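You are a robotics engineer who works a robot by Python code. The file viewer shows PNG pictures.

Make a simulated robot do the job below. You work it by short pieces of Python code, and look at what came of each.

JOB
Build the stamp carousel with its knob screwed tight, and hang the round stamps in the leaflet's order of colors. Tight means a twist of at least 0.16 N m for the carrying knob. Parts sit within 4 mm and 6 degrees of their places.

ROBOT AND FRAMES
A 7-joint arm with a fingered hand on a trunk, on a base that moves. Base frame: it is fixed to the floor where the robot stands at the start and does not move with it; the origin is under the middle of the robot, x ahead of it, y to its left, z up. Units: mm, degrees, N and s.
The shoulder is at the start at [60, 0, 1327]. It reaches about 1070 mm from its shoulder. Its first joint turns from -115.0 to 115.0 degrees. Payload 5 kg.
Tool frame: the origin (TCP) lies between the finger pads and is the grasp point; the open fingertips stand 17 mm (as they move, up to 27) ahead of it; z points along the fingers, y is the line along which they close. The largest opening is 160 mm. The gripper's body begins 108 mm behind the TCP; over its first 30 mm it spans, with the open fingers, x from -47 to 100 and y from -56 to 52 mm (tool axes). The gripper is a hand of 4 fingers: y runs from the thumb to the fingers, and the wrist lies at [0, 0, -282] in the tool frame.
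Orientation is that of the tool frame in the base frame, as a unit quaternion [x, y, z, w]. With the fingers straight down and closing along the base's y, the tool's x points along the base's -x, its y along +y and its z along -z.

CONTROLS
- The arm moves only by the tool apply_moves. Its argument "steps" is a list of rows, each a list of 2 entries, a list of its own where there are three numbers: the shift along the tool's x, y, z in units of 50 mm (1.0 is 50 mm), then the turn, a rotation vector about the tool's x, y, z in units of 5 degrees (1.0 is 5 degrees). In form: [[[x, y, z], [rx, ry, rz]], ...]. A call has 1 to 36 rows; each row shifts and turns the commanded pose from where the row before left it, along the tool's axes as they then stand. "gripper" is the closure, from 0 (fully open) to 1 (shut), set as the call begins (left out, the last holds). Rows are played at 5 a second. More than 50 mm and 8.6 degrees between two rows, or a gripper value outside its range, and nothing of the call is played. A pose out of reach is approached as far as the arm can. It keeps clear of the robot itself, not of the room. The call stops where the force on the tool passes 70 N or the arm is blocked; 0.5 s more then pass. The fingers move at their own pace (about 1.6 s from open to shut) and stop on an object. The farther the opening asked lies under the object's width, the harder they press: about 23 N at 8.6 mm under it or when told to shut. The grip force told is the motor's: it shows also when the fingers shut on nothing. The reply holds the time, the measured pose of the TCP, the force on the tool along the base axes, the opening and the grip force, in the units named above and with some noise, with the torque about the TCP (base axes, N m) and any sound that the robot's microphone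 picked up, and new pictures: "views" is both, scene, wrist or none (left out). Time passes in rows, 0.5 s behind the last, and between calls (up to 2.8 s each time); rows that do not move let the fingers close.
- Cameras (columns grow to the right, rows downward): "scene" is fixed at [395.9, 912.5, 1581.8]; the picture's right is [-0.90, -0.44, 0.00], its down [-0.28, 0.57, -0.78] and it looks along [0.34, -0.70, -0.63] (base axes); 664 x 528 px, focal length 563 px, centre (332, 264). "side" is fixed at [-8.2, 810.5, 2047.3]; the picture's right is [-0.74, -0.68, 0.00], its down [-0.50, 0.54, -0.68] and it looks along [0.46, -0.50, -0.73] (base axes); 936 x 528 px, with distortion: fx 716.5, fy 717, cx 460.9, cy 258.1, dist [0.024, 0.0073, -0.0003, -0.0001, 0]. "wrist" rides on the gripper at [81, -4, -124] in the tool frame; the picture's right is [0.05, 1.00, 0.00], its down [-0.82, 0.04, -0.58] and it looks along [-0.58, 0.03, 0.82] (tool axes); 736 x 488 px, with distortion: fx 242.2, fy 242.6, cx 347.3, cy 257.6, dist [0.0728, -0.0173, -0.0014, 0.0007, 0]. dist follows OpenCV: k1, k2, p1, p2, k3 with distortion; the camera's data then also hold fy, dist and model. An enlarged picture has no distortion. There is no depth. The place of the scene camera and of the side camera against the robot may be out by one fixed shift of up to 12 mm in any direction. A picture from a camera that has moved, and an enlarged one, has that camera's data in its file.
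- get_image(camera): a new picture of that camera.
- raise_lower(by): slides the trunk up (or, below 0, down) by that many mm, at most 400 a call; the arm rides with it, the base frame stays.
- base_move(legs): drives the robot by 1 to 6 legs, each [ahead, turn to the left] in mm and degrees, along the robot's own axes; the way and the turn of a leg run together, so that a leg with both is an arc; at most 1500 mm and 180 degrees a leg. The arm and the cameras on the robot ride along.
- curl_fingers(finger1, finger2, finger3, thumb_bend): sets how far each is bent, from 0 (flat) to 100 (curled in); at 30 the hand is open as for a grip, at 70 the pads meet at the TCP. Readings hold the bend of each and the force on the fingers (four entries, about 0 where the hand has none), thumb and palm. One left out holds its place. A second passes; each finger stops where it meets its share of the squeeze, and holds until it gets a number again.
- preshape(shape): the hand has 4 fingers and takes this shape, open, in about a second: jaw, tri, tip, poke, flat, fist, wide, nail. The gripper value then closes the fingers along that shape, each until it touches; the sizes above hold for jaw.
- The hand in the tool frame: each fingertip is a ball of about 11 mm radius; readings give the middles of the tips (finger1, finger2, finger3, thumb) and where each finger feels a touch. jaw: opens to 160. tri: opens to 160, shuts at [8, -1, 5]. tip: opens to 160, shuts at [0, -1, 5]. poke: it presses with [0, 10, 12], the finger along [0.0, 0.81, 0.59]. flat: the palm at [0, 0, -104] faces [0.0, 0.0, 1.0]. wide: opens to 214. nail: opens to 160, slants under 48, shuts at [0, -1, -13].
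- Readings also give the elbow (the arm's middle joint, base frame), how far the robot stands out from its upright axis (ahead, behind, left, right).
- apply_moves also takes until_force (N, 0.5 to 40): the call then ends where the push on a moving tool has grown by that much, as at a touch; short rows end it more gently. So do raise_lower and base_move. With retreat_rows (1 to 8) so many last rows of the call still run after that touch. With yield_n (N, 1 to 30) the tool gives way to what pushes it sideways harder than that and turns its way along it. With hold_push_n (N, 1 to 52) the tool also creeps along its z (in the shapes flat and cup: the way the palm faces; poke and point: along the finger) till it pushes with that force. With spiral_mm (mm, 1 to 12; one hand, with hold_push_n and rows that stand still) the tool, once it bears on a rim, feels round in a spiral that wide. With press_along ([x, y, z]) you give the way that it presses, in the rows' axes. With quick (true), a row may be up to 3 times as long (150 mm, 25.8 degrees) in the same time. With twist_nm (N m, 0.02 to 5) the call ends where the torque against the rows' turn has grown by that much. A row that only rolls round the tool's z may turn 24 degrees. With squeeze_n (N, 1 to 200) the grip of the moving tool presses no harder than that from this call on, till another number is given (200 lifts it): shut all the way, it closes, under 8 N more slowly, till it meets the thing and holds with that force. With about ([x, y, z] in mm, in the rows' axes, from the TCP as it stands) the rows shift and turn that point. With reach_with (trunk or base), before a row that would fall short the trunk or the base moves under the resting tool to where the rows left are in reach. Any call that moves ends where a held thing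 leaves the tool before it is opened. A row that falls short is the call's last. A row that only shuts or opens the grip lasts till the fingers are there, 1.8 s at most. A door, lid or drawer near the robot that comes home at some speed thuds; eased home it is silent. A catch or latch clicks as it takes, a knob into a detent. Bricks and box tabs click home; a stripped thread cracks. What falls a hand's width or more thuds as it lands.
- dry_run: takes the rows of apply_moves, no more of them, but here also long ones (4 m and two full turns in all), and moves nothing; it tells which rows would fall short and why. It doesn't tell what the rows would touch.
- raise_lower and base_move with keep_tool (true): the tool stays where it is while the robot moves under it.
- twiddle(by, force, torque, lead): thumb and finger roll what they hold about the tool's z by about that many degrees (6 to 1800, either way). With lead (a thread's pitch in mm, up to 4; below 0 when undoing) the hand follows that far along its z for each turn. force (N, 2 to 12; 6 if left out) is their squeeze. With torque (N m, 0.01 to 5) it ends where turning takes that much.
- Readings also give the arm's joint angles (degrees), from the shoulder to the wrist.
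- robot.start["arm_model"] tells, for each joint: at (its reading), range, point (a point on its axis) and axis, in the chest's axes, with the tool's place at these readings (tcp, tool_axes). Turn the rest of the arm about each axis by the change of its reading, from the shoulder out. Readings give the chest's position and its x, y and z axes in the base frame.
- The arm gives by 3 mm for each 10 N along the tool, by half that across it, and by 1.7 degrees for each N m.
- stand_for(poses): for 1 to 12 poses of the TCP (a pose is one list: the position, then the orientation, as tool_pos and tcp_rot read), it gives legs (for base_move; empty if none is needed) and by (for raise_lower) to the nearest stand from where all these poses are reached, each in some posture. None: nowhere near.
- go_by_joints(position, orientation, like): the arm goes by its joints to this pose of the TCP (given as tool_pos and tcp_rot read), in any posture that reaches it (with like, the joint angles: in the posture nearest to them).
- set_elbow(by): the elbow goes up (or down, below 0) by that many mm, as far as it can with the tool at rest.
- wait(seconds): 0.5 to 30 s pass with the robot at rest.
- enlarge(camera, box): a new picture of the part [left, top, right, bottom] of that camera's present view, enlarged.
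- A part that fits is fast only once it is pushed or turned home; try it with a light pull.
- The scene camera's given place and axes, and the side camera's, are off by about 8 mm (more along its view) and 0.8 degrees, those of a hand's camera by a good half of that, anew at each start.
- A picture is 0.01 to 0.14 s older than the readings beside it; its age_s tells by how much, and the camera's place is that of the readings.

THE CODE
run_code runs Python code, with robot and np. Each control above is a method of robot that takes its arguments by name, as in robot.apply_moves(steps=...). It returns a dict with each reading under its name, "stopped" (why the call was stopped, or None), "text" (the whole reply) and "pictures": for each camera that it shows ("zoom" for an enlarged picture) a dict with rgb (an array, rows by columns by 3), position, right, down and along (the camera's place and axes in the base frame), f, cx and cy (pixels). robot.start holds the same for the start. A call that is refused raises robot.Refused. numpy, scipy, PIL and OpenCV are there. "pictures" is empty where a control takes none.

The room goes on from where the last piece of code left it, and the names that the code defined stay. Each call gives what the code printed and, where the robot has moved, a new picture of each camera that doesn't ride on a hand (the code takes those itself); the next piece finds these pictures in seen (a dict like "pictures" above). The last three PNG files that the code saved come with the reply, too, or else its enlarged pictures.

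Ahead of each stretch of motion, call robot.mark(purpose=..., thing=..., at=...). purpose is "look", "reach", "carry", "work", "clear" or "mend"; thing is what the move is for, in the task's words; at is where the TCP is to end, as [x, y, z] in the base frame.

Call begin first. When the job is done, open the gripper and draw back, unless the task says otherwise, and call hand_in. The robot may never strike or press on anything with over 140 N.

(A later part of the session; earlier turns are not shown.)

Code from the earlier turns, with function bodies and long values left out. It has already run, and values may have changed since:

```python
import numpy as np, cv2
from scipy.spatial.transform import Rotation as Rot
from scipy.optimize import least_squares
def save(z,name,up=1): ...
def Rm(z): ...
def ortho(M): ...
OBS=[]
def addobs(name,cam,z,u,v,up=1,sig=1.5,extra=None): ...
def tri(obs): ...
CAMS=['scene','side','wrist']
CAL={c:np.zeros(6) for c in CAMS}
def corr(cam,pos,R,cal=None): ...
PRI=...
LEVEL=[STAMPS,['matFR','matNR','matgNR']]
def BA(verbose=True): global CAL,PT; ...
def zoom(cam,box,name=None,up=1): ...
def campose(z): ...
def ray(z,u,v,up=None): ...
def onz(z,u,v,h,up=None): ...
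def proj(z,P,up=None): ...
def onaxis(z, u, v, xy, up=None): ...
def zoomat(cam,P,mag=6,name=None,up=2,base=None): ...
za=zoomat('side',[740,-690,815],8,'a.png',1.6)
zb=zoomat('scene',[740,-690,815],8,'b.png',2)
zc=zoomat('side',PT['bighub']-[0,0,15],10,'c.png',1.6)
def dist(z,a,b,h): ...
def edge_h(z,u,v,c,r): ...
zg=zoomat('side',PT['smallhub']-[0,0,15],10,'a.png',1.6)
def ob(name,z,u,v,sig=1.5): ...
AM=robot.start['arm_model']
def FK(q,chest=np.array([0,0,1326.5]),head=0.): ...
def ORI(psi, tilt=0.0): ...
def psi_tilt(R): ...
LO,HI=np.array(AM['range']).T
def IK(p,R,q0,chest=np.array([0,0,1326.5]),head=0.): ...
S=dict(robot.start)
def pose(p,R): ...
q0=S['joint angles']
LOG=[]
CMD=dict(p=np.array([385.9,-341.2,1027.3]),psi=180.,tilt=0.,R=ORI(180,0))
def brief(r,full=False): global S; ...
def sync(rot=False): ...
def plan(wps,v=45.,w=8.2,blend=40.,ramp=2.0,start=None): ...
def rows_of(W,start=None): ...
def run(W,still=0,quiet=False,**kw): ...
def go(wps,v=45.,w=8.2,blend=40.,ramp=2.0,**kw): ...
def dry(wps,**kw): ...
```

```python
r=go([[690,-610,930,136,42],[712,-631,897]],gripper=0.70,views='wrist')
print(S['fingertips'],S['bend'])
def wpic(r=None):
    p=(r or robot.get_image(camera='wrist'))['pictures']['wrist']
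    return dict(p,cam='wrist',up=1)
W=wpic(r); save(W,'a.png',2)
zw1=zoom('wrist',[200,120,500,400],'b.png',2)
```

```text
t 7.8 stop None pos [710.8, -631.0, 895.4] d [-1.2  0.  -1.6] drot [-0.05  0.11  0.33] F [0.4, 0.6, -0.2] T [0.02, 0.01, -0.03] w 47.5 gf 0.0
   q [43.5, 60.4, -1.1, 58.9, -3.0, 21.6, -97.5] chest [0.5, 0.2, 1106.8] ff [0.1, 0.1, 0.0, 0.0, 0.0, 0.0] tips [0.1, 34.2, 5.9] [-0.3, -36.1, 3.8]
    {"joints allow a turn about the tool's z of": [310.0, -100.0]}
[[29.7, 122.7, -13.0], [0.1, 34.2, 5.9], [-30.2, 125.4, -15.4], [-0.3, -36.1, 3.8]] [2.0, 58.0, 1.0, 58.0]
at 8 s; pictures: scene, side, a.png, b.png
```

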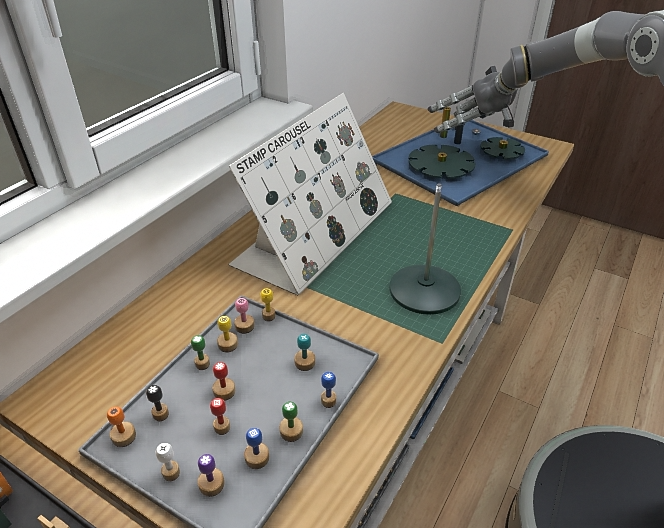

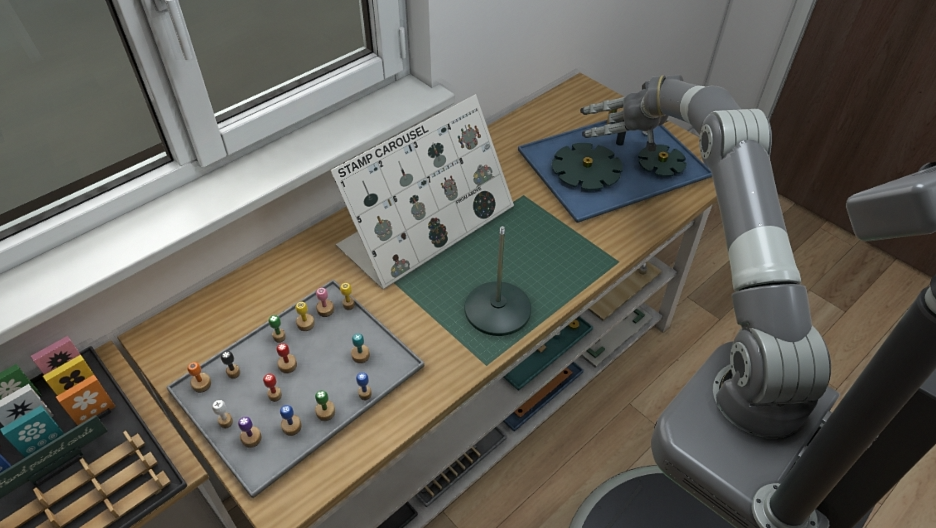

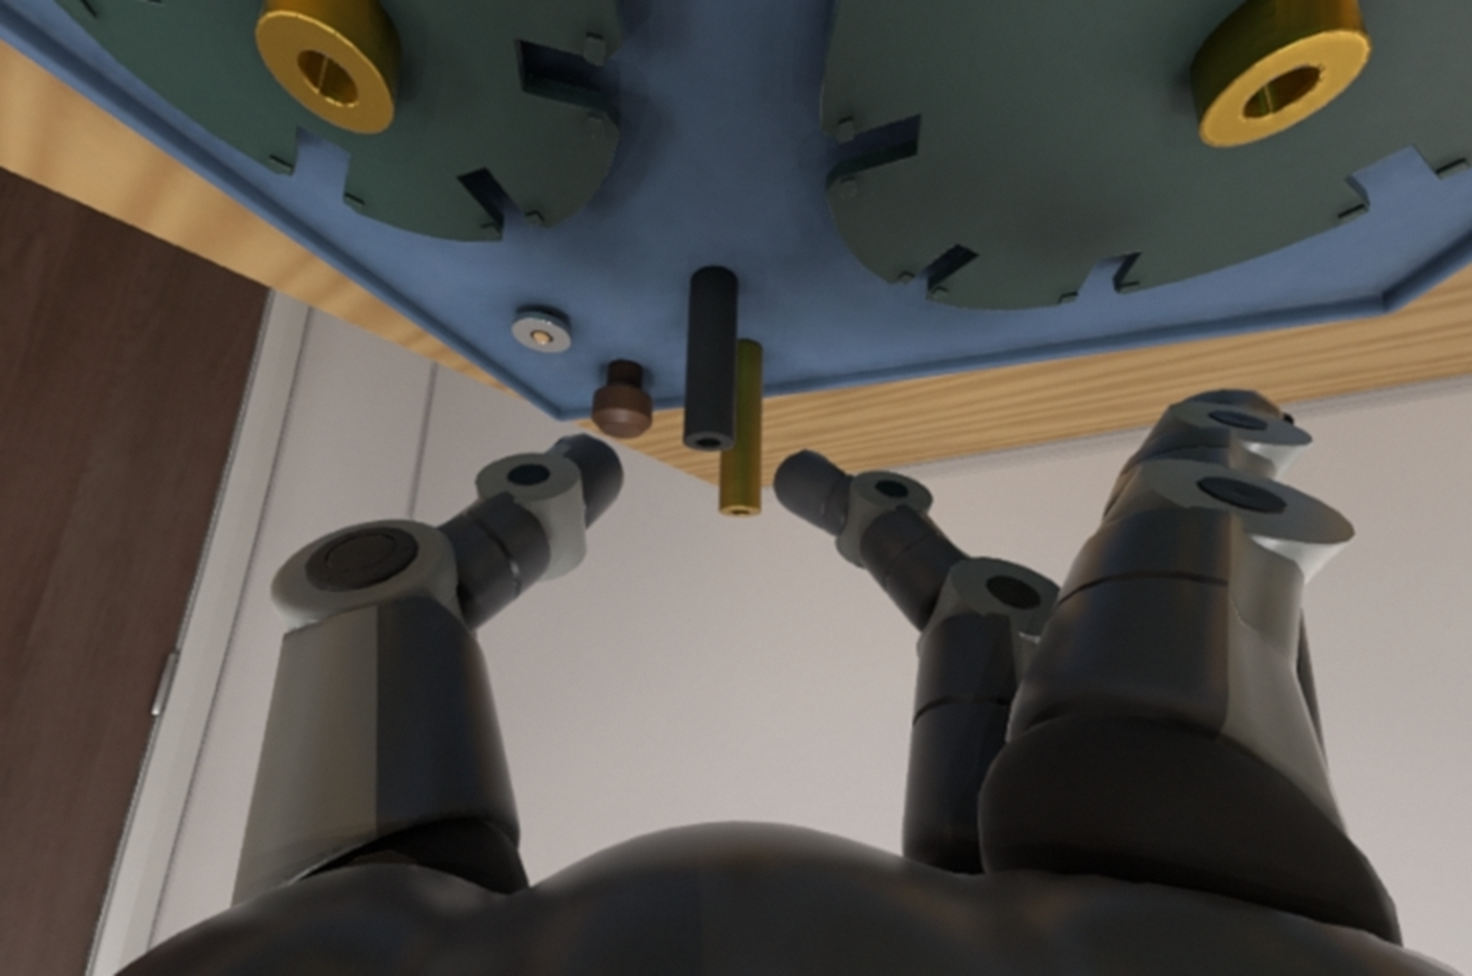

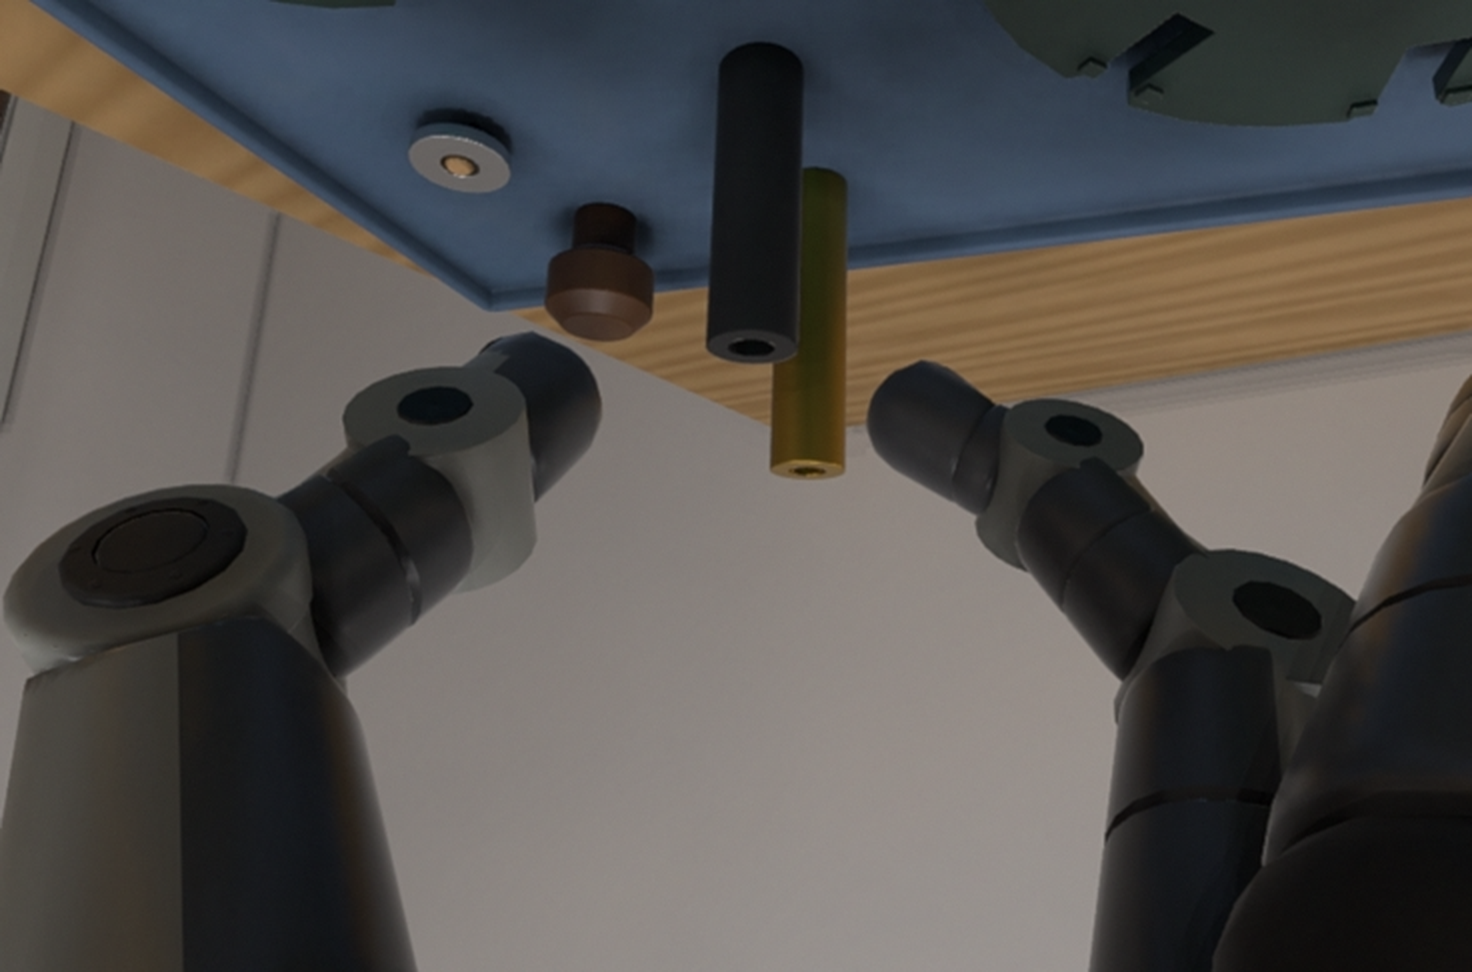

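```python
ob('blackT',zw1,751,346);ob('brassT',zw1,807,469);ob('washer',zw1,459,165);ob('knob',zw1,600,325,3);ob('knob',za,803,202,3);ob('knob',zb,607,328,4)
zw2=zoom('wrist',[100,0,320,146],'a.png',2)
zw3=zoom('wrist',[400,0,736,190],'b.png',2)
zs2=zoomat('scene',[712,-631,897],5,'c.png',2)
```

```text
at 8 s; pictures: a.png, b.png, c.png
```

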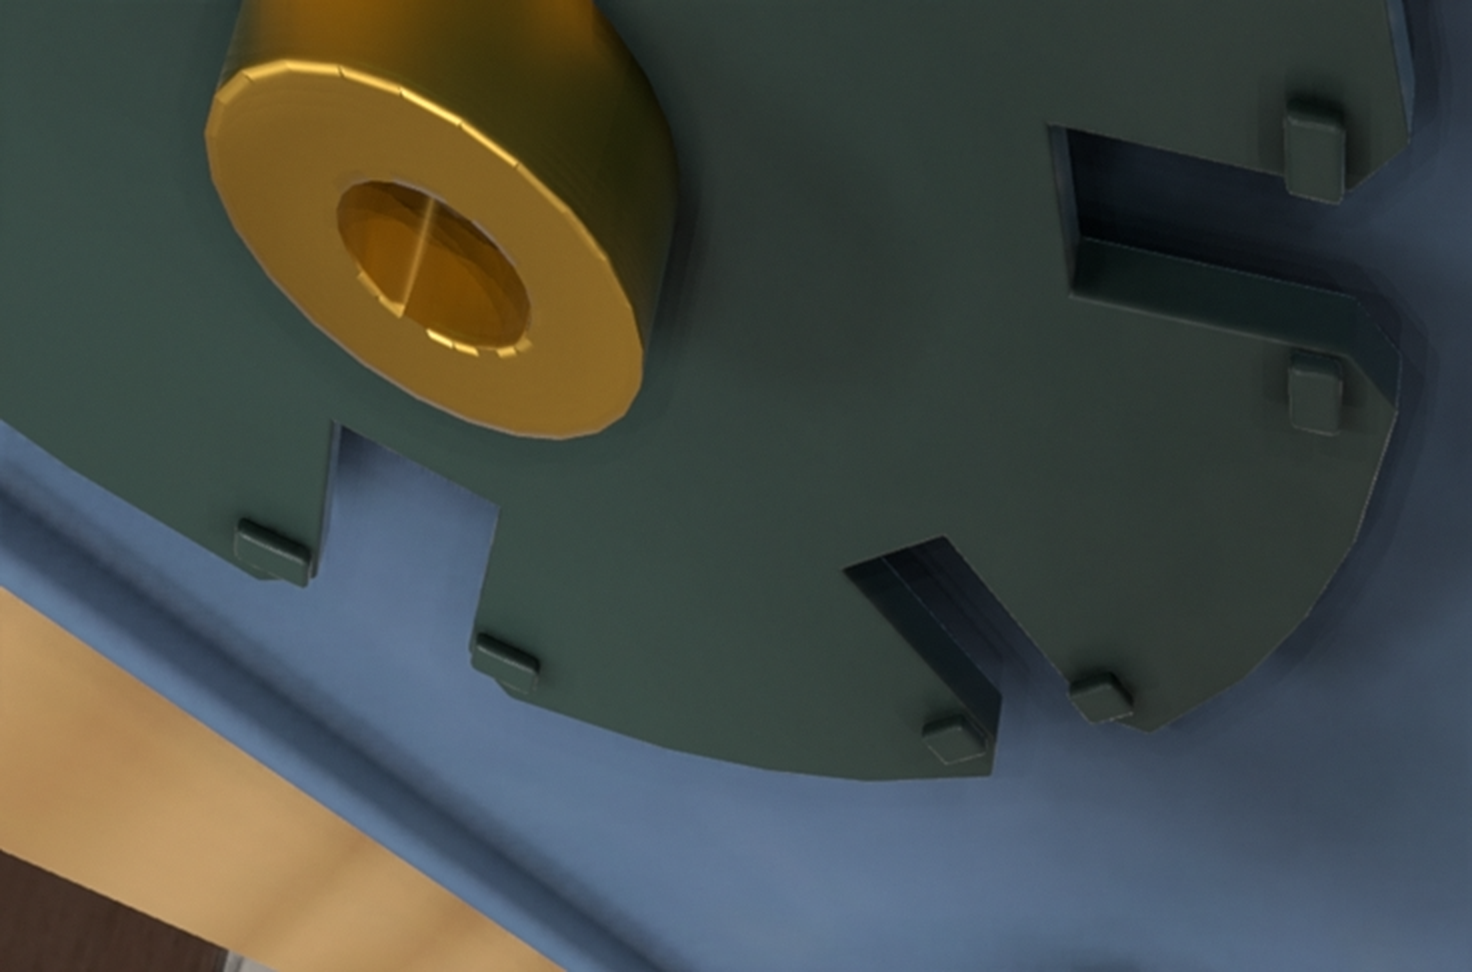

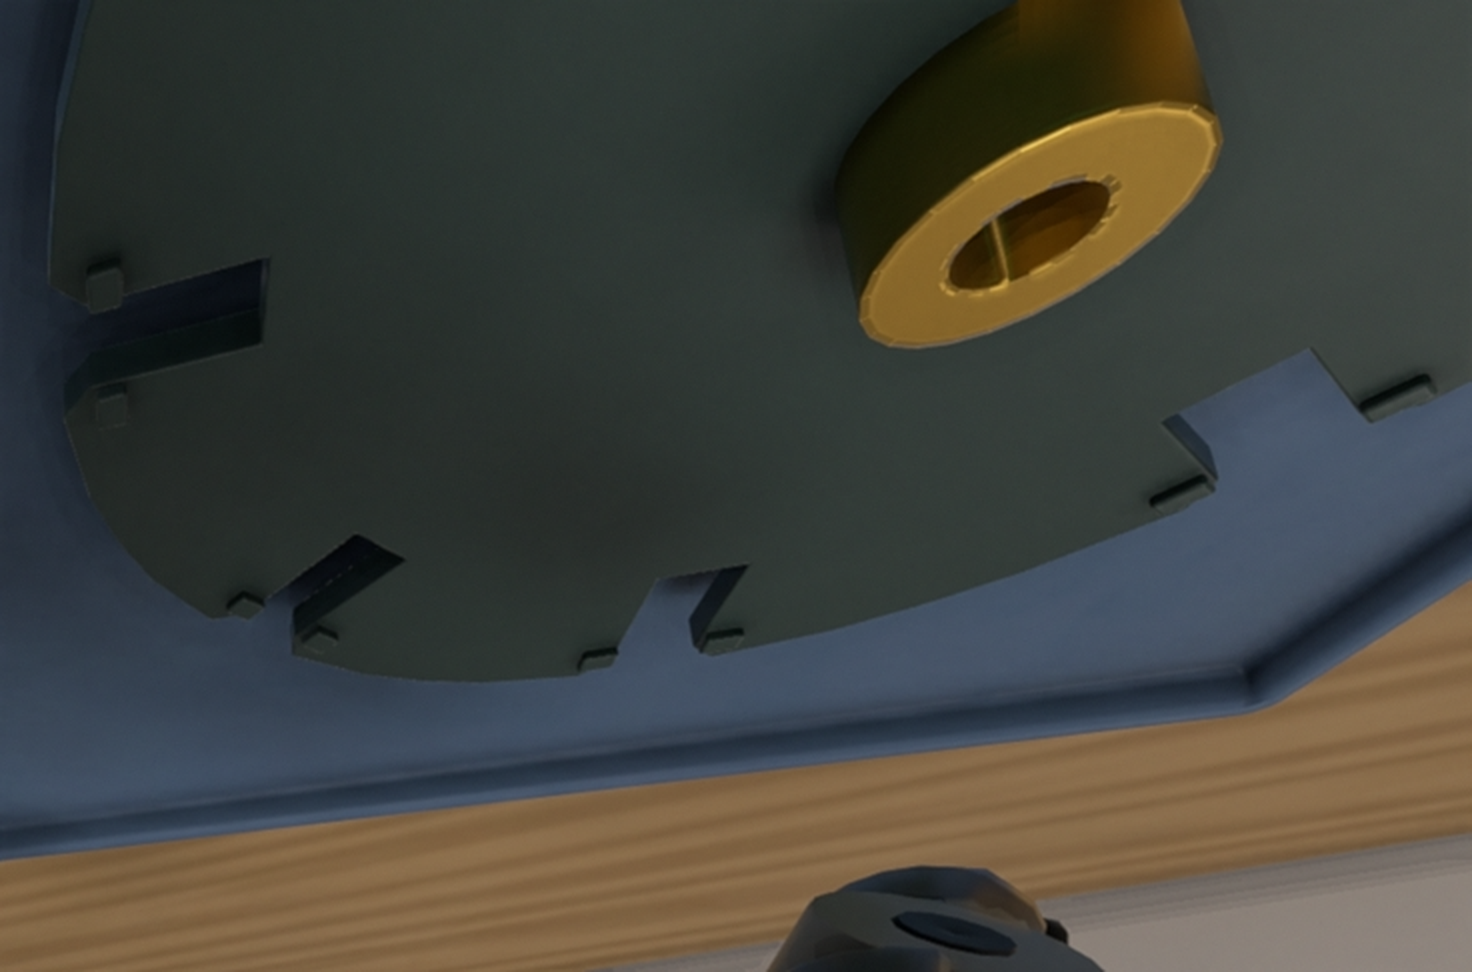

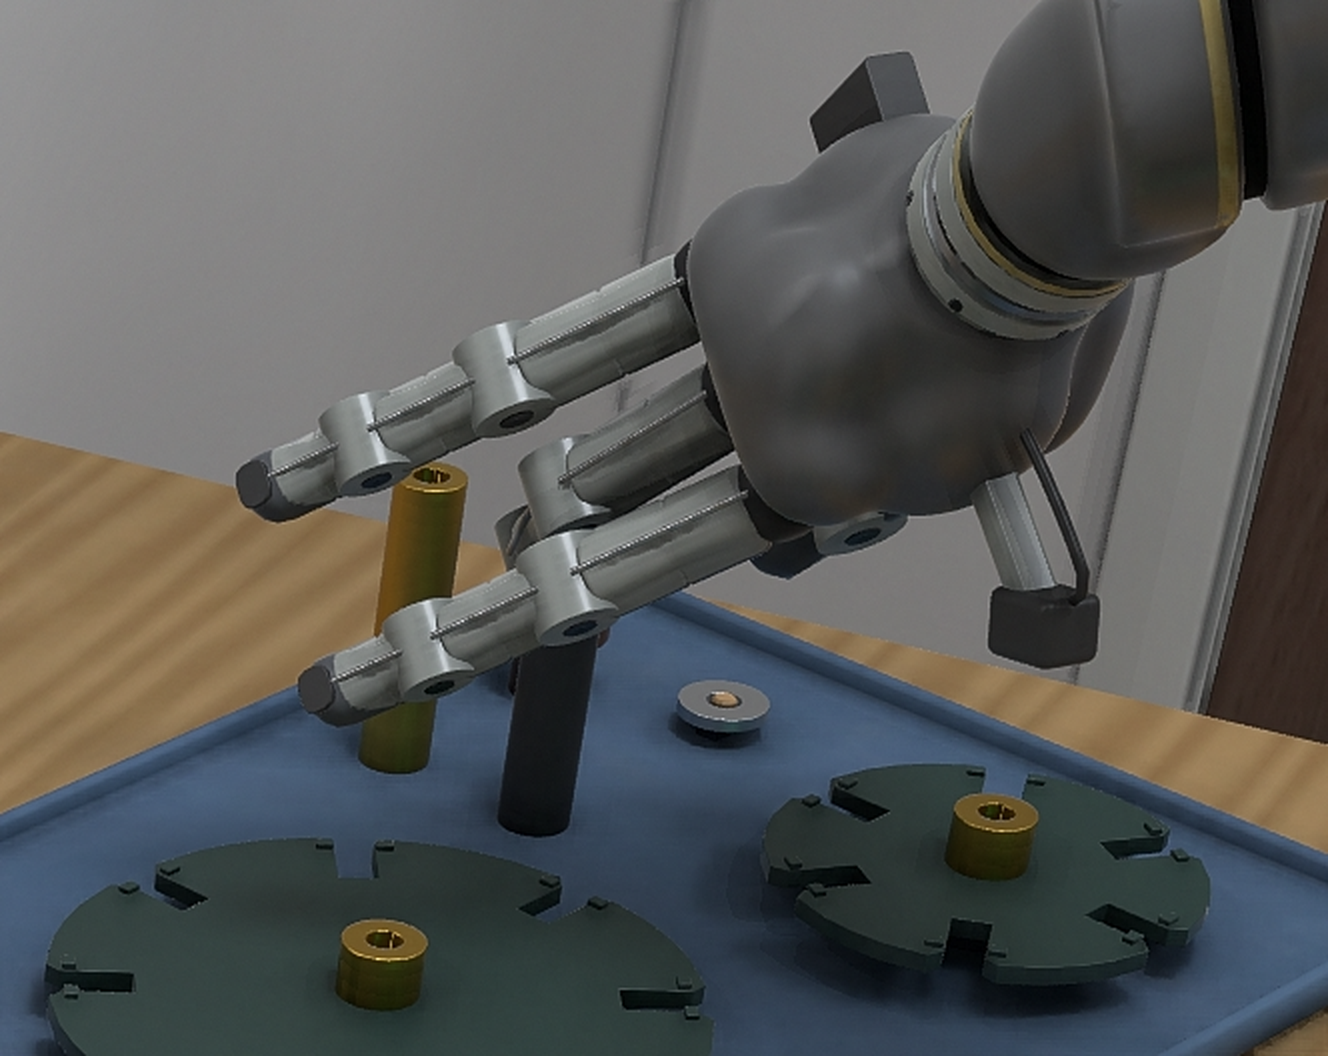

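```python
ob('smallhub',zw2,436.6,270.5,3); ob('bighub',zw3,1026,237.6,2.5)
for i,(a,b) in enumerate(zip([(1047,123),(1070,294),(946,536),(843,570),(500,506),(333,419)],[(538,440),(531,398),(604,312),(658,294),(828,304),(889,329)])):
    ob('sd%d'%i,zw2,*a,3); ob('sd%d'%i,zg,*b,2)
for i,(a,b) in enumerate(zip([(270,257),(262,344),(358,535),(404,559),(657,580),(749,565),(1162,421),(1311,348)],[(1163,545),(1174,502),(1131,339),(1092,301),(888,193),(822,179),(576,184),(519,203)])):
    ob('bd%d'%i,zw3,*a,2.5); ob('bd%d'%i,zc,*b,2)
LEVEL+= [['sd%d'%i for i in range(6)]+['bd%d'%i for i in range(8)],['smallhub','bighub']]
TOOLOBS=[]
def toolob(z,u,v,ptool,sig_mm=1.0):
    Rt=Rot.from_quat(S['tcp_rot']).as_matrix(); P=np.array(S['tool_pos'])+Rt@np.array(ptool,float)
    up=z['up']
    TOOLOBS.append(dict(cam=z['cam'],pos=np.array(z['position'],float),R=ortho(Rm(z)),P=P,x=((u+.5)/up-z['cx'])/z['f'],y=((v+.5)/up-z['cy'])/z['f'],sig=sig_mm))
toolob(zw1,924,415,[0,34.6,5.9],1.2); toolob(zw1,540,397,[0,-36.4,3.8],1.5)
from scipy.sparse import lil_matrix
def BA(show=None):
    global CAL,PT,VIEW
    names=sorted({o['name'] for o in OBS if any(q['name']==o['name'] and np.linalg.norm(q['pos']-o['pos'])>20 for q in OBS)})
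    P0=[tri([(lambda pr:(pr[0],pr[1]@[o['x'],o['y'],1]))(corr(o['cam'],o['pos'],o['R'])) for o in OBS if o['name']==n]) for n in names]
    idx={n:i for i,n in enumerate(names)}; obs=[o for o in OBS if o['name'] in idx]
    views=sorted({tuple(o['pos']) for o in obs if o['cam']=='wrist'}); vi={v:i for i,v in enumerate(views)}
    nv=len(views); o0=18+6*nv
    ci=np.array([CAMS.index(o['cam']) for o in obs]); pi=np.array([idx[o['name']] for o in obs]); wi=np.array([vi.get(tuple(o['pos']),nv) if o['cam']=='wrist' else nv for o in obs])
    Rs=np.array([o['R'] for o in obs]); ps=np.array([o['pos'] for o in obs]); xy=np.array([[o['x'],o['y']] for o in obs]); sg=np.hypot([o['sig'] for o in obs],np.where(ci==2,0.0005,0.00008))
    def res(x,det=False):
        cal=x[:18].reshape(3,6); V=np.r_[x[18:o0].reshape(-1,6),np.zeros((1,6))]; P=x[o0:].reshape(-1,3)
        c=cal[ci]+V[wi]; dR=Rot.from_rotvec(np.radians(c[:,3:])).as_matrix()
        p=ps+np.einsum('nij,nj->ni',Rs,c[:,:3]); q=np.einsum('nji,nj->ni',Rs@dR,P[pi]-p)
        e=(q[:,:2]/q[:,2:]-xy)/sg[:,None]
        if det: return e
        r=[e.ravel(),(cal/np.array([[10]*3+[.6]*3]*2+[[3]*3+[.4]*3])).ravel(),(V[:-1]/np.array([.5]*3+[.1]*3)).ravel()]
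        cd={c:cal[i] for i,c in enumerate(CAMS)}
        for o in TOOLOBS:
            p,R=corr(o['cam'],o['pos'],o['R'],cd); q=R.T@(o['P']-p); r.append((q[:2]-q[2]*np.array([o['x'],o['y']]))/o['sig'])
        for n,(m,s) in PRI.items():
            if n in idx: r.append((P[idx[n]]-m)/np.array(s))
        for L in LEVEL:
            zz=np.array([P[idx[n]][2] for n in L if n in idx])
            if len(zz)>1: r.append((zz-zz.mean())/0.3)
        return np.concatenate(r)
    s=least_squares(res,np.r_[np.concatenate([CAL[c] for c in CAMS]),np.zeros(6*nv),np.ravel(P0)],loss='soft_l1',f_scale=2)
    CAL={c:s.x[6*i:6*i+6] for i,c in enumerate(CAMS)}; PT={n:s.x[o0:].reshape(-1,3)[i] for n,i in idx.items()}
    VIEW={v:s.x[18+6*i:24+6*i] for v,i in vi.items()}
    sd=np.sqrt(np.diag(np.linalg.inv(s.jac.T@s.jac)))
    print('cost',round(s.cost,1),len(obs))
    for i,c in enumerate(CAMS): print(c,CAL[c],sd[6*i:6*i+6])
    for v in VIEW: print(' view',np.array(v),VIEW[v])
    for n in (show or []):
        if n in idx: i=idx[n]; print(n,PT[n],sd[o0+3*i:o0+3+3*i])
    for o,e in zip(obs,res(s.x,True)):
        if np.abs(e).max()>2.2: print('out',o['name'],o['cam'],e)
BA(['blackT','brassT','bighub','smallhub','washer','knob','rod','matNR','pink','orange','bd0'])
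print(proj(zw1,np.array(S['tool_pos'])+np.array([[0,34.6,5.9],[0,-36.4,3.8]])@Rot.from_quat(S['tcp_rot']).as_matrix().T))
```

```text
cost 1377.4 126
scene [13.94  1.89 10.82  0.15 -0.4  -0.51] [3.18 2.98 2.92 0.1  0.11 0.12]
side [ 8.31  3.17  1.22 -0.17 -0.32 -0.42] [3.97 3.47 3.6  0.11 0.12 0.12]
wrist [-2.58  1.65 -2.34 -0.01 -0.4  -0.13] [0.93 0.89 1.03 0.15 0.16 0.14]
 view [ 305.2 -344.7 1151.2] [-0.06 -0.05 -0.05  0.13  0.18 -0.02]
 view [ 605.5 -533.1  935.1] [-0.   -0.2   0.01 -0.09 -0.24  0.02]
blackT [ 750.37 -664.54  860.21] [1.23 1.52 1.21]
brassT [ 801.07 -685.    877.73] [1.25 1.53 1.22]
bighub [ 747.99 -504.88  821.41] [1.01 1.2  1.09]
smallhub [ 611.53 -657.62  822.  ] [1.   1.43 1.18]
washer [ 716.5  -753.37  793.45] [1.46 3.02 2.03]
knob [ 774.9  -754.34  824.89] [1.6  2.72 1.89]
rod [ 613.74   11.5  1036.95] [1.29 1.94 1.55]
matNR [ 494.87 -294.39  779.43] [0.96 1.2  1.06]
pink [888.3  281.57 853.52] [2.01 2.32 1.78]
orange [922.67 577.54 853.33] [2.51 2.56 1.82]
bd0 [ 706.61 -562.06  816.64] [2.09 1.31 2.4 ]
out smallhub scene [4.5  2.24]
out washer side [4.35 0.96]
out bighub side [0.47 2.2 ]
out smallhub side [2.33 6.22]
out washer wrist [1.43 2.37]
out sd0 side [ 3.33 -8.24]
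out sd1 side [ 4.57 -6.32]
out sd4 side [-13.59   0.24]
out sd5 side [-16.69  -0.88]
out bd0 wrist [2.24 0.02]
out bd0 side [  6.89 -96.26]
out bd1 side [  3.63 -99.11]
out bd2 wrist [ -1.25 -65.49]
out bd2 side [ -2.75 -29.05]
out bd3 wrist [ -1.11 -68.67]
out bd3 side [ -2.18 -13.97]
out bd4 wrist [ -3.22 -10.63]
out bd4 side [-38.18   0.41]
out bd5 wrist [-2.26 -1.06]
out bd5 side [-4.22  3.36]
out bd6 side [ 0.15 47.95]
out bd7 wrist [ 0.5  15.23]
out bd7 side [ 0.95 50.06]
[[927.32 419.28]
 [534.12 406.95]]
at 8 s; pictures: none, as the robot has not moved
```

```python
OBS[:]=[o for o in OBS if not o['name'].startswith('bd')]
for i,(a,b) in enumerate(zip([(270,257),(262,344),(358,535),(404,559),(657,580),(749,565),(1162,421),(1311,348)],[(1131,339),(1092,301),(888,193),(822,179),(576,184),(519,203),(367,319),(351,360)])):
    ob('bd%d'%i,zw3,*a,2.5); ob('bd%d'%i,zc,*b,2)
BA(['blackT','brassT','bighub','smallhub','washer','knob','rod','matNR','pink','orange','bd0'])
print(proj(zw1,np.array(S['tool_pos'])+np.array([[0,34.6,5.9],[0,-36.4,3.8]])@Rot.from_quat(S['tcp_rot']).as_matrix().T))
```

```text
cost 18.7 126
scene [13.86 -1.81 10.87  0.07 -0.45 -0.23] [3.07 2.62 2.81 0.09 0.11 0.1 ]
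side [12.15  0.18  2.43 -0.23 -0.47 -0.1 ] [3.76 3.16 3.47 0.1  0.11 0.1 ]
wrist [-3.1   1.57 -0.2  -0.02 -0.11  0.03] [0.92 0.86 0.98 0.13 0.13 0.12]
 view [ 305.2 -344.7 1151.2] [ 0.08 -0.07 -0.08  0.04 -0.01  0.04]
 view [ 605.5 -533.1  935.1] [-0.11 -0.16  0.12 -0.02  0.01 -0.03]
blackT [ 748.65 -661.23  861.31] [1.11 1.39 1.13]
brassT [ 799.16 -681.79  878.4 ] [1.14 1.41 1.15]
bighub [ 748.7  -505.16  820.93] [0.95 1.15 1.02]
smallhub [ 613.85 -659.03  820.98] [0.91 1.29 1.08]
washer [ 714.35 -744.41  797.43] [1.32 2.28 1.62]
knob [ 772.37 -748.55  826.77] [1.48 2.45 1.74]
rod [ 614.39   10.4  1037.51] [1.26 1.9  1.45]
matNR [ 495.76 -293.68  779.26] [0.93 1.18 1.03]
pink [890.37 280.31 855.8 ] [1.93 2.27 1.53]
orange [926.03 576.07 855.8 ] [2.33 2.5  1.56]
bd0 [ 717.1  -565.63  805.31] [0.96 1.14 1.05]
[[928.12 418.38]
 [529.46 406.85]]
at 8 s; pictures: none, as the robot has not moved
```

```python
GRIP=np.array([0,-1.,5.])
def tcp_for(P,psi,tilt,g=GRIP): return np.array(P,float)-ORI(psi,tilt)@g
def Rtool(): return Rot.from_quat(S['tcp_rot']).as_matrix()
def totool(P): return (np.array(P)-np.array(S['tool_pos']))@Rtool()
G=PT['blackT']-[0,0,14]
T=tcp_for(G,136,42)+[0.8,0,1.0]
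r=go([list(T)],v=25,views='wrist')
print('grip pt in tool',totool(G))
zw1=zoom('wrist',[200,120,500,400],'b.png',2)
print(proj(zw1,np.array([PT['blackT'],PT['brassT'],PT['washer']])))
```

```text
t 9.2 stop None pos [747.8, -658.1, 853.5] d [0.06 0.09 1.48] drot [-0.05  0.11  0.33] F [0.1, 0.7, -0.3] T [0.01, 0.0, 0.01] w 47.7 gf 0.1
   q [43.1, 74.6, -1.9, 37.2, -5.1, 30.4, -98.8] chest [0.7, 0.1, 1106.8] ff [0.0, 0.0, 0.0, 0.1, 0.1, 0.0] tips [0.1, 34.2, 5.9] [-0.3, -36.1, 3.8]
    {"joints allow a turn about the tool's z of": [300.0, -90.0]}
grip pt in tool [ 2.08 -1.66  6.47]
[[731.06 483.98]
 [807.28 607.86]
 [364.34 221.42]]
at 9 s; pictures: scene, side, b.png
```

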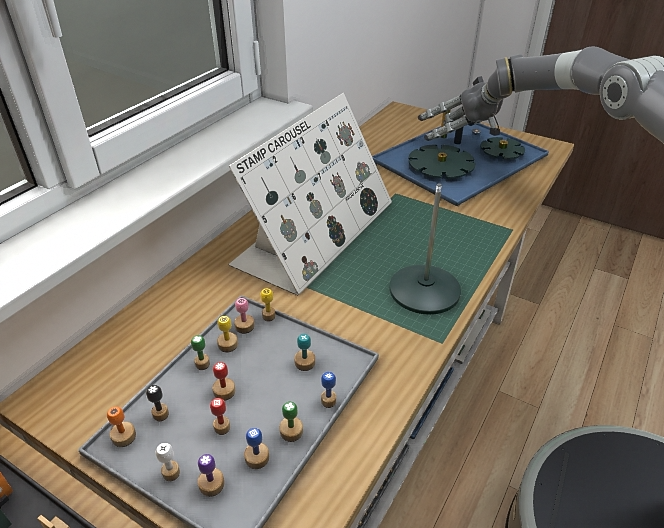

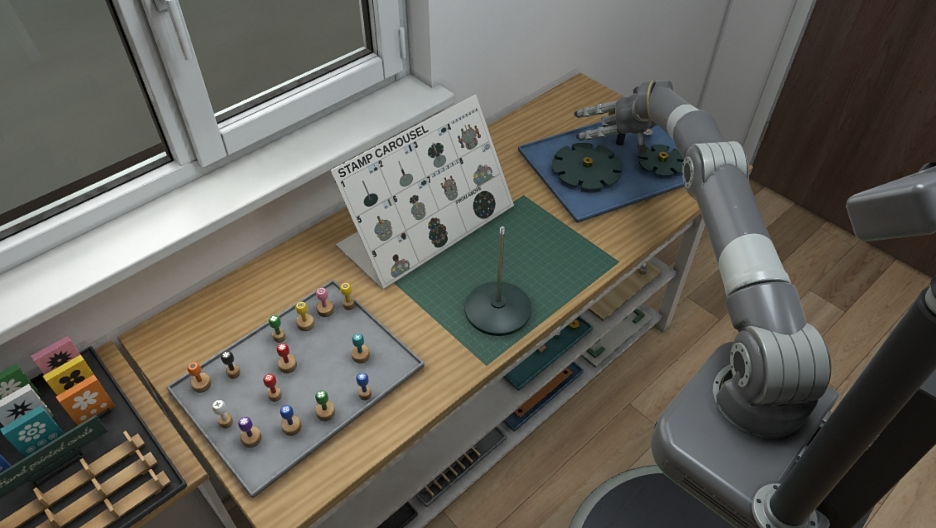

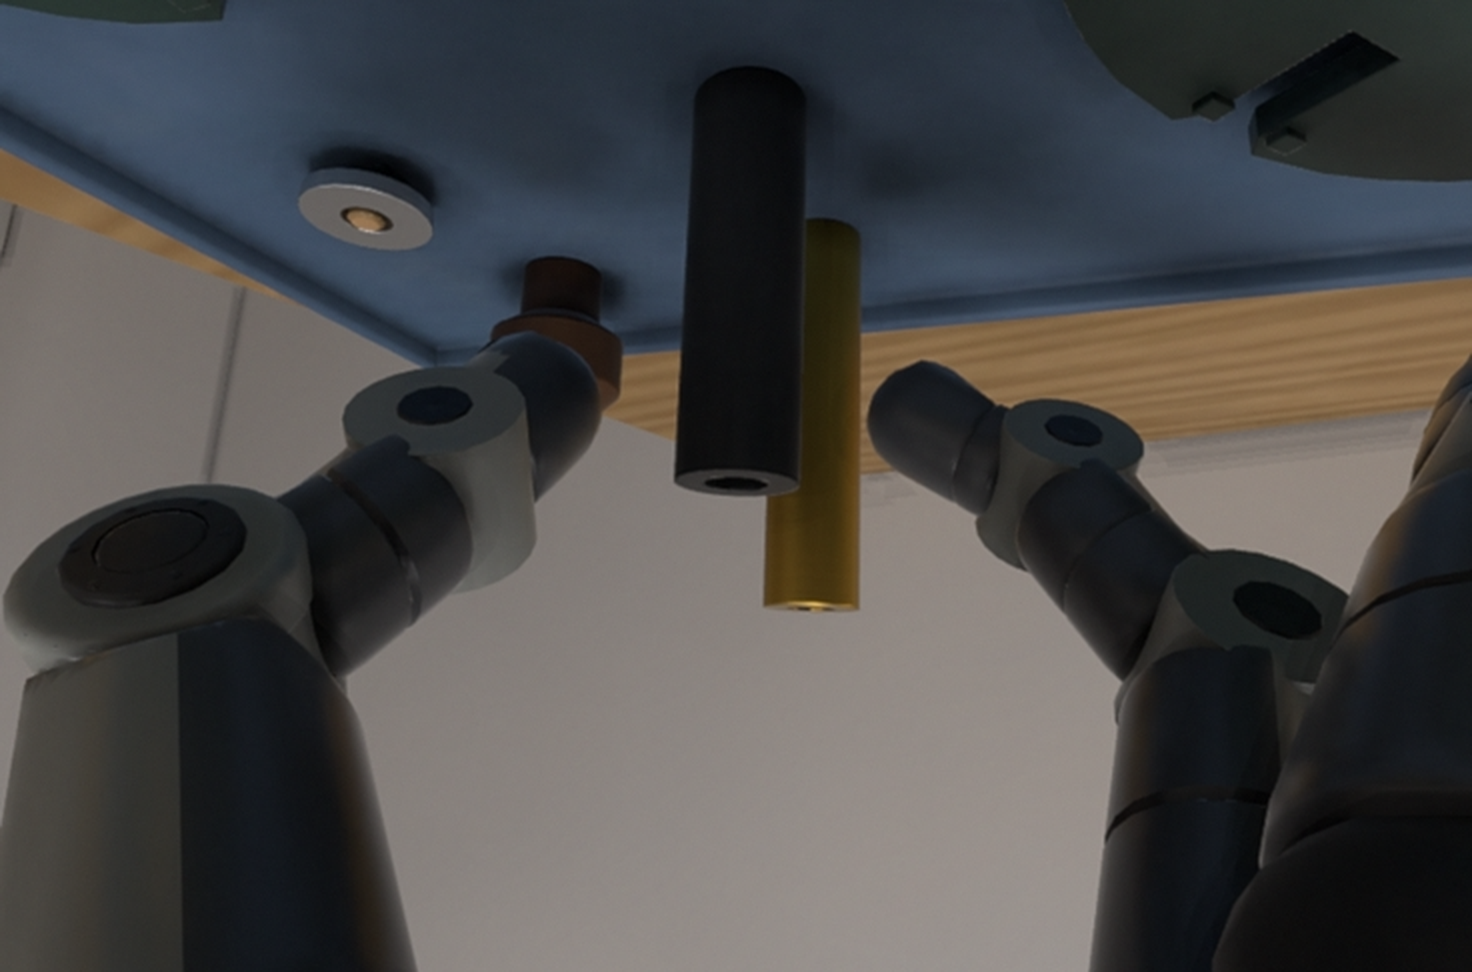

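```python
ob('blackT',zw1,737,482,2);ob('brassT',zw1,811,606,2);ob('washer',zw1,365,219,2);ob('bd2',zw1,1354,31,2);ob('bd3',zw1,1398,58,2)
def grip(g,n=1,**kw):
    return brief(robot.apply_moves(steps=[[[0,0,0],[0,0,0]]]*n,gripper=g,**kw))
r=grip(1.0,1,views='wrist')
zw1=zoom('wrist',[200,120,500,400],'b.png',2)
dry([list(CMD['p']+[0,0,90])+[138,42],[660,-300,1115,170,42],[612,8,1120,195,42],[612,8,1107]],blend=80)
```

```text
t 11.5 stop None pos [747.8, -658.1, 853.2] d [0.06 0.09 1.18] drot [-0.05  0.11  0.33] F [0.0, -0.6, -0.6] T [0.01, 0.0, 0.02] w 17.0 gf 23.2
   q [43.1, 74.5, -1.9, 37.4, -5.1, 30.2, -98.8] chest [0.7, -0.0, 1106.8] ff [0.0, 20.6, 0.0, 0.0, 20.6, 0.0] tips [0.3, 19.2, 5.1] [-0.5, -17.9, 3.1]
    {'mean force': [0.16, 0.02, 0.05], 'touch': [None, [0.0, 11.6, 5.4], None, [0.6, -7.7, 4.2]], "joints allow a turn about the tool's z of": [300.0, -90.0]}
20 rows: every row is in reach
fingertips at the last pose, as now bent (base frame): [[560.0, 108.0, 1090.0], [610.0, 27.0, 1104.0], [602.0, 120.0, 1130.0], [618.0, -9.0, 1105.0]]
at 12 s; pictures: scene, side, b.png
```

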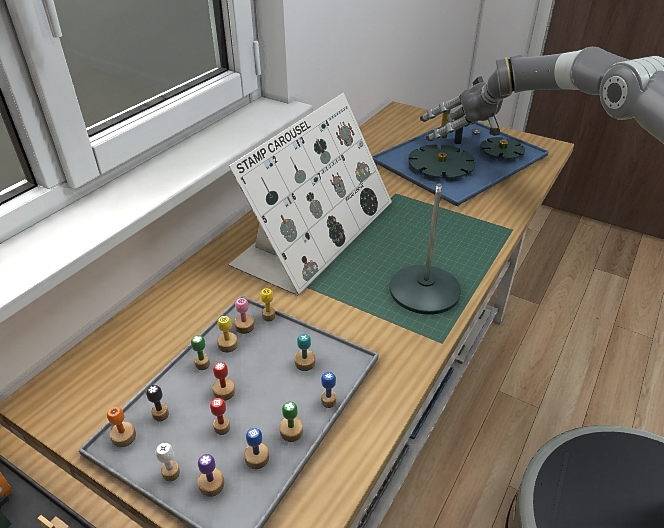

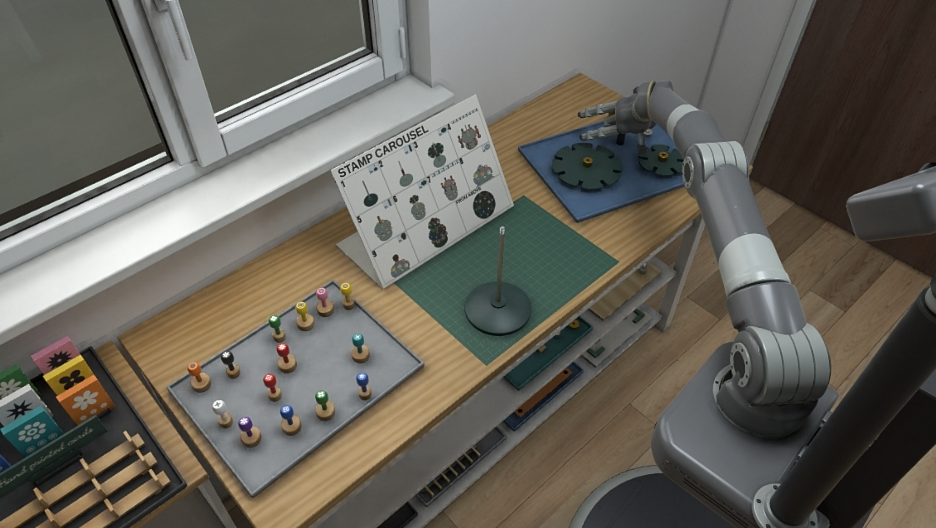

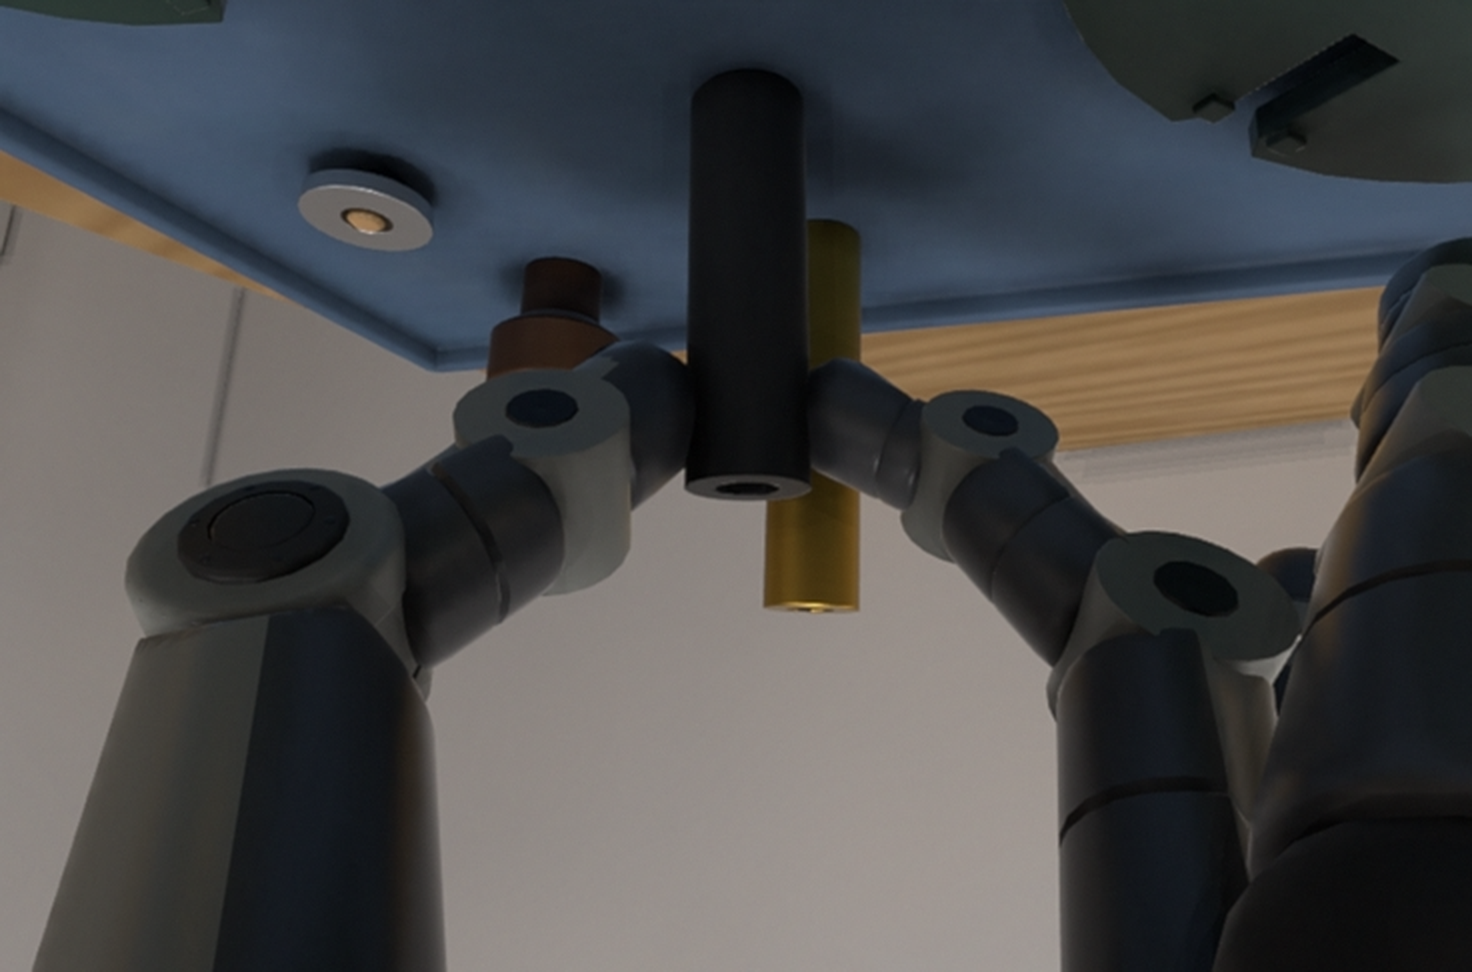

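```python
def ORI(psi,tilt=0.,roll=0.):
    R0=np.array([[1,0,0],[0,-1,0],[0,0,-1.]])
    return (Rot.from_euler('z',psi,degrees=True)*Rot.from_euler('x',roll,degrees=True)*Rot.from_euler('y',tilt,degrees=True)).as_matrix()@R0
CMD['roll']=0.
def plan(wps,v=45.,w=8.2,blend=40.,ramp=2.0,start=None):
    st=start or CMD
    pts=[np.r_[st['p'],st['psi'],st['tilt'],st['roll']]]
    for q in wps:
        q=list(q); pts.append(np.array(q+list(pts[-1][len(q):]),float))
    bl=[blend]*(len(pts)-2) if np.isscalar(blend) else blend
    D=[pts[0]]
    for i in range(1,len(pts)-1):
        a,b,c=pts[i-1:i+2]
        la,lc=np.linalg.norm((a-b)[:3]),np.linalg.norm((c-b)[:3])
        fa=min(bl[i-1]/max(la,1e-6),0.5 if i>1 else 0.9); fc=min(bl[i-1]/max(lc,1e-6),0.5 if i<len(pts)-2 else 0.9)
        A,C=b+(a-b)*fa,b+(c-b)*fc
        D+=list(np.linspace(D[-1],A,30)[1:])
        for t in np.linspace(0,1,25)[1:]: D.append((1-t)**2*A+2*t*(1-t)*b+t*t*C)
    D+=list(np.linspace(D[-1],pts[-1],30)[1:]); D=np.array(D)
    dd=np.diff(D,axis=0); ds=np.maximum(np.linalg.norm(dd[:,:3],axis=1)/v,np.linalg.norm(dd[:,3:],axis=1)/w)
    s=np.r_[0,np.cumsum(ds)]; L=s[-1]
    for N in range(1,200):
        i=np.arange(N)+0.5
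        sp=np.minimum(1,np.minimum(i,N-i)/ramp) if ramp>0 else np.ones(N)
        if sp.sum()>=L: break
    ss=np.cumsum(sp)/sp.sum()*L
    return np.array([[np.interp(x,s,D[:,k]) for k in range(6)] for x in ss])
def rows_of(W,start=None):
    st=start or CMD; p,R=st['p'],st['R']; rows=[]
    for q in W:
        R2=ORI(*q[3:6])
        rows.append([(R.T@(q[:3]-p)/50).tolist(),(np.degrees(Rot.from_matrix(R.T@R2).as_rotvec())/5).tolist()])
        p,R=q[:3],R2
    return rows
def run(W,still=0,**kw):
    rows=rows_of(W)+[[[0,0,0],[0,0,0]]]*still
    assert len(rows)<=36,len(rows)
    r=robot.apply_moves(steps=rows,**kw)
    if len(W):
        q=W[-1]; CMD.update(p=q[:3].copy(),psi=q[3],tilt=q[4],roll=q[5],R=ORI(*q[3:6]))
    brief(r)
    if r['stopped']: print(r['text'][:400])
    return r
BA(['blackT','brassT','bighub','rod'])
T=tcp_for(PT['rod']+[0,0,62+9],160,42)
wps=[list(CMD['p']+[0,0,70]),[660,-250,1112,150,42],list(T+[0,-25,8])+[160,42],list(T)]
dry(wps+[list(T-[0,0,240])],blend=60)
robot.mark(purpose='carry',thing='black spacer tube',at=[float(T[0]),float(T[1]),874.])
r=go(wps,blend=[45,150,20],views='wrist',still=0)
zw1=zoom('wrist',[240,100,460,300],'a.png',2)
zs2=zoomat('scene',PT['rod']+[0,0,25],8,'b.png',2)
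zs3=zoomat('side',PT['rod']+[0,0,25],8,'c.png',1.6)
```

```text
cost 19.9 131
scene [14.11 -1.81 10.73  0.05 -0.45 -0.26] [2.95 2.58 2.77 0.09 0.1  0.1 ]
side [12.36 -0.15  2.35 -0.25 -0.48 -0.13] [3.65 3.1  3.42 0.1  0.11 0.1 ]
wrist [-3.2   1.6  -0.06  0.   -0.08  0.03] [0.92 0.85 0.96 0.13 0.12 0.11]
 view [ 305.2 -344.7 1151.2] [ 0.1  -0.06 -0.09  0.05 -0.01  0.02]
 view [ 605.5 -533.1  935.1] [ 0.13 -0.32 -0.03  0.    0.03 -0.03]
 view [ 641.3 -560.8  891.5] [-0.26  0.13  0.16 -0.02 -0.02  0.02]
blackT [ 748.69 -660.59  861.19] [1.04 1.26 0.99]
brassT [ 799.27 -681.35  878.14] [1.06 1.27 1.01]
bighub [ 748.72 -504.82  820.72] [0.93 1.1  0.97]
rod [ 614.28   10.61 1037.41] [1.24 1.89 1.44]
25 rows: every row is in reach
fingertips at the last pose, as now bent (base frame): [[626.0, 125.0, 854.0], [621.0, 30.0, 869.0], [668.0, 111.0, 895.0], [607.0, -4.0, 870.0]]
t 16.0 stop None pos [611.9, 12.6, 1112.9] d [ 0.42 -0.09  0.78] drot [-0.09 -0.27 -0.14] F [-0.3, 1.3, 0.0] T [0.03, -0.04, 0.03] w 17.2 gf 22.8
   q [-18.0, -1.9, -6.1, 123.7, -56.3, 33.7, -30.1] chest [0.6, 0.4, 1106.3] ff [0.0, 20.5, 0.1, 0.0, 20.4, 0.0] tips [0.3, 19.2, 5.1] [-0.5, -17.9, 3.1]
    {'touch': [None, [0.1, 11.6, 4.6], None, [-0.3, -7.8, 3.6]], "joints allow a turn about the tool's z of": [200.0, -140.0]}
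at 16 s; pictures: scene, side, a.png, b.png, c.png
```

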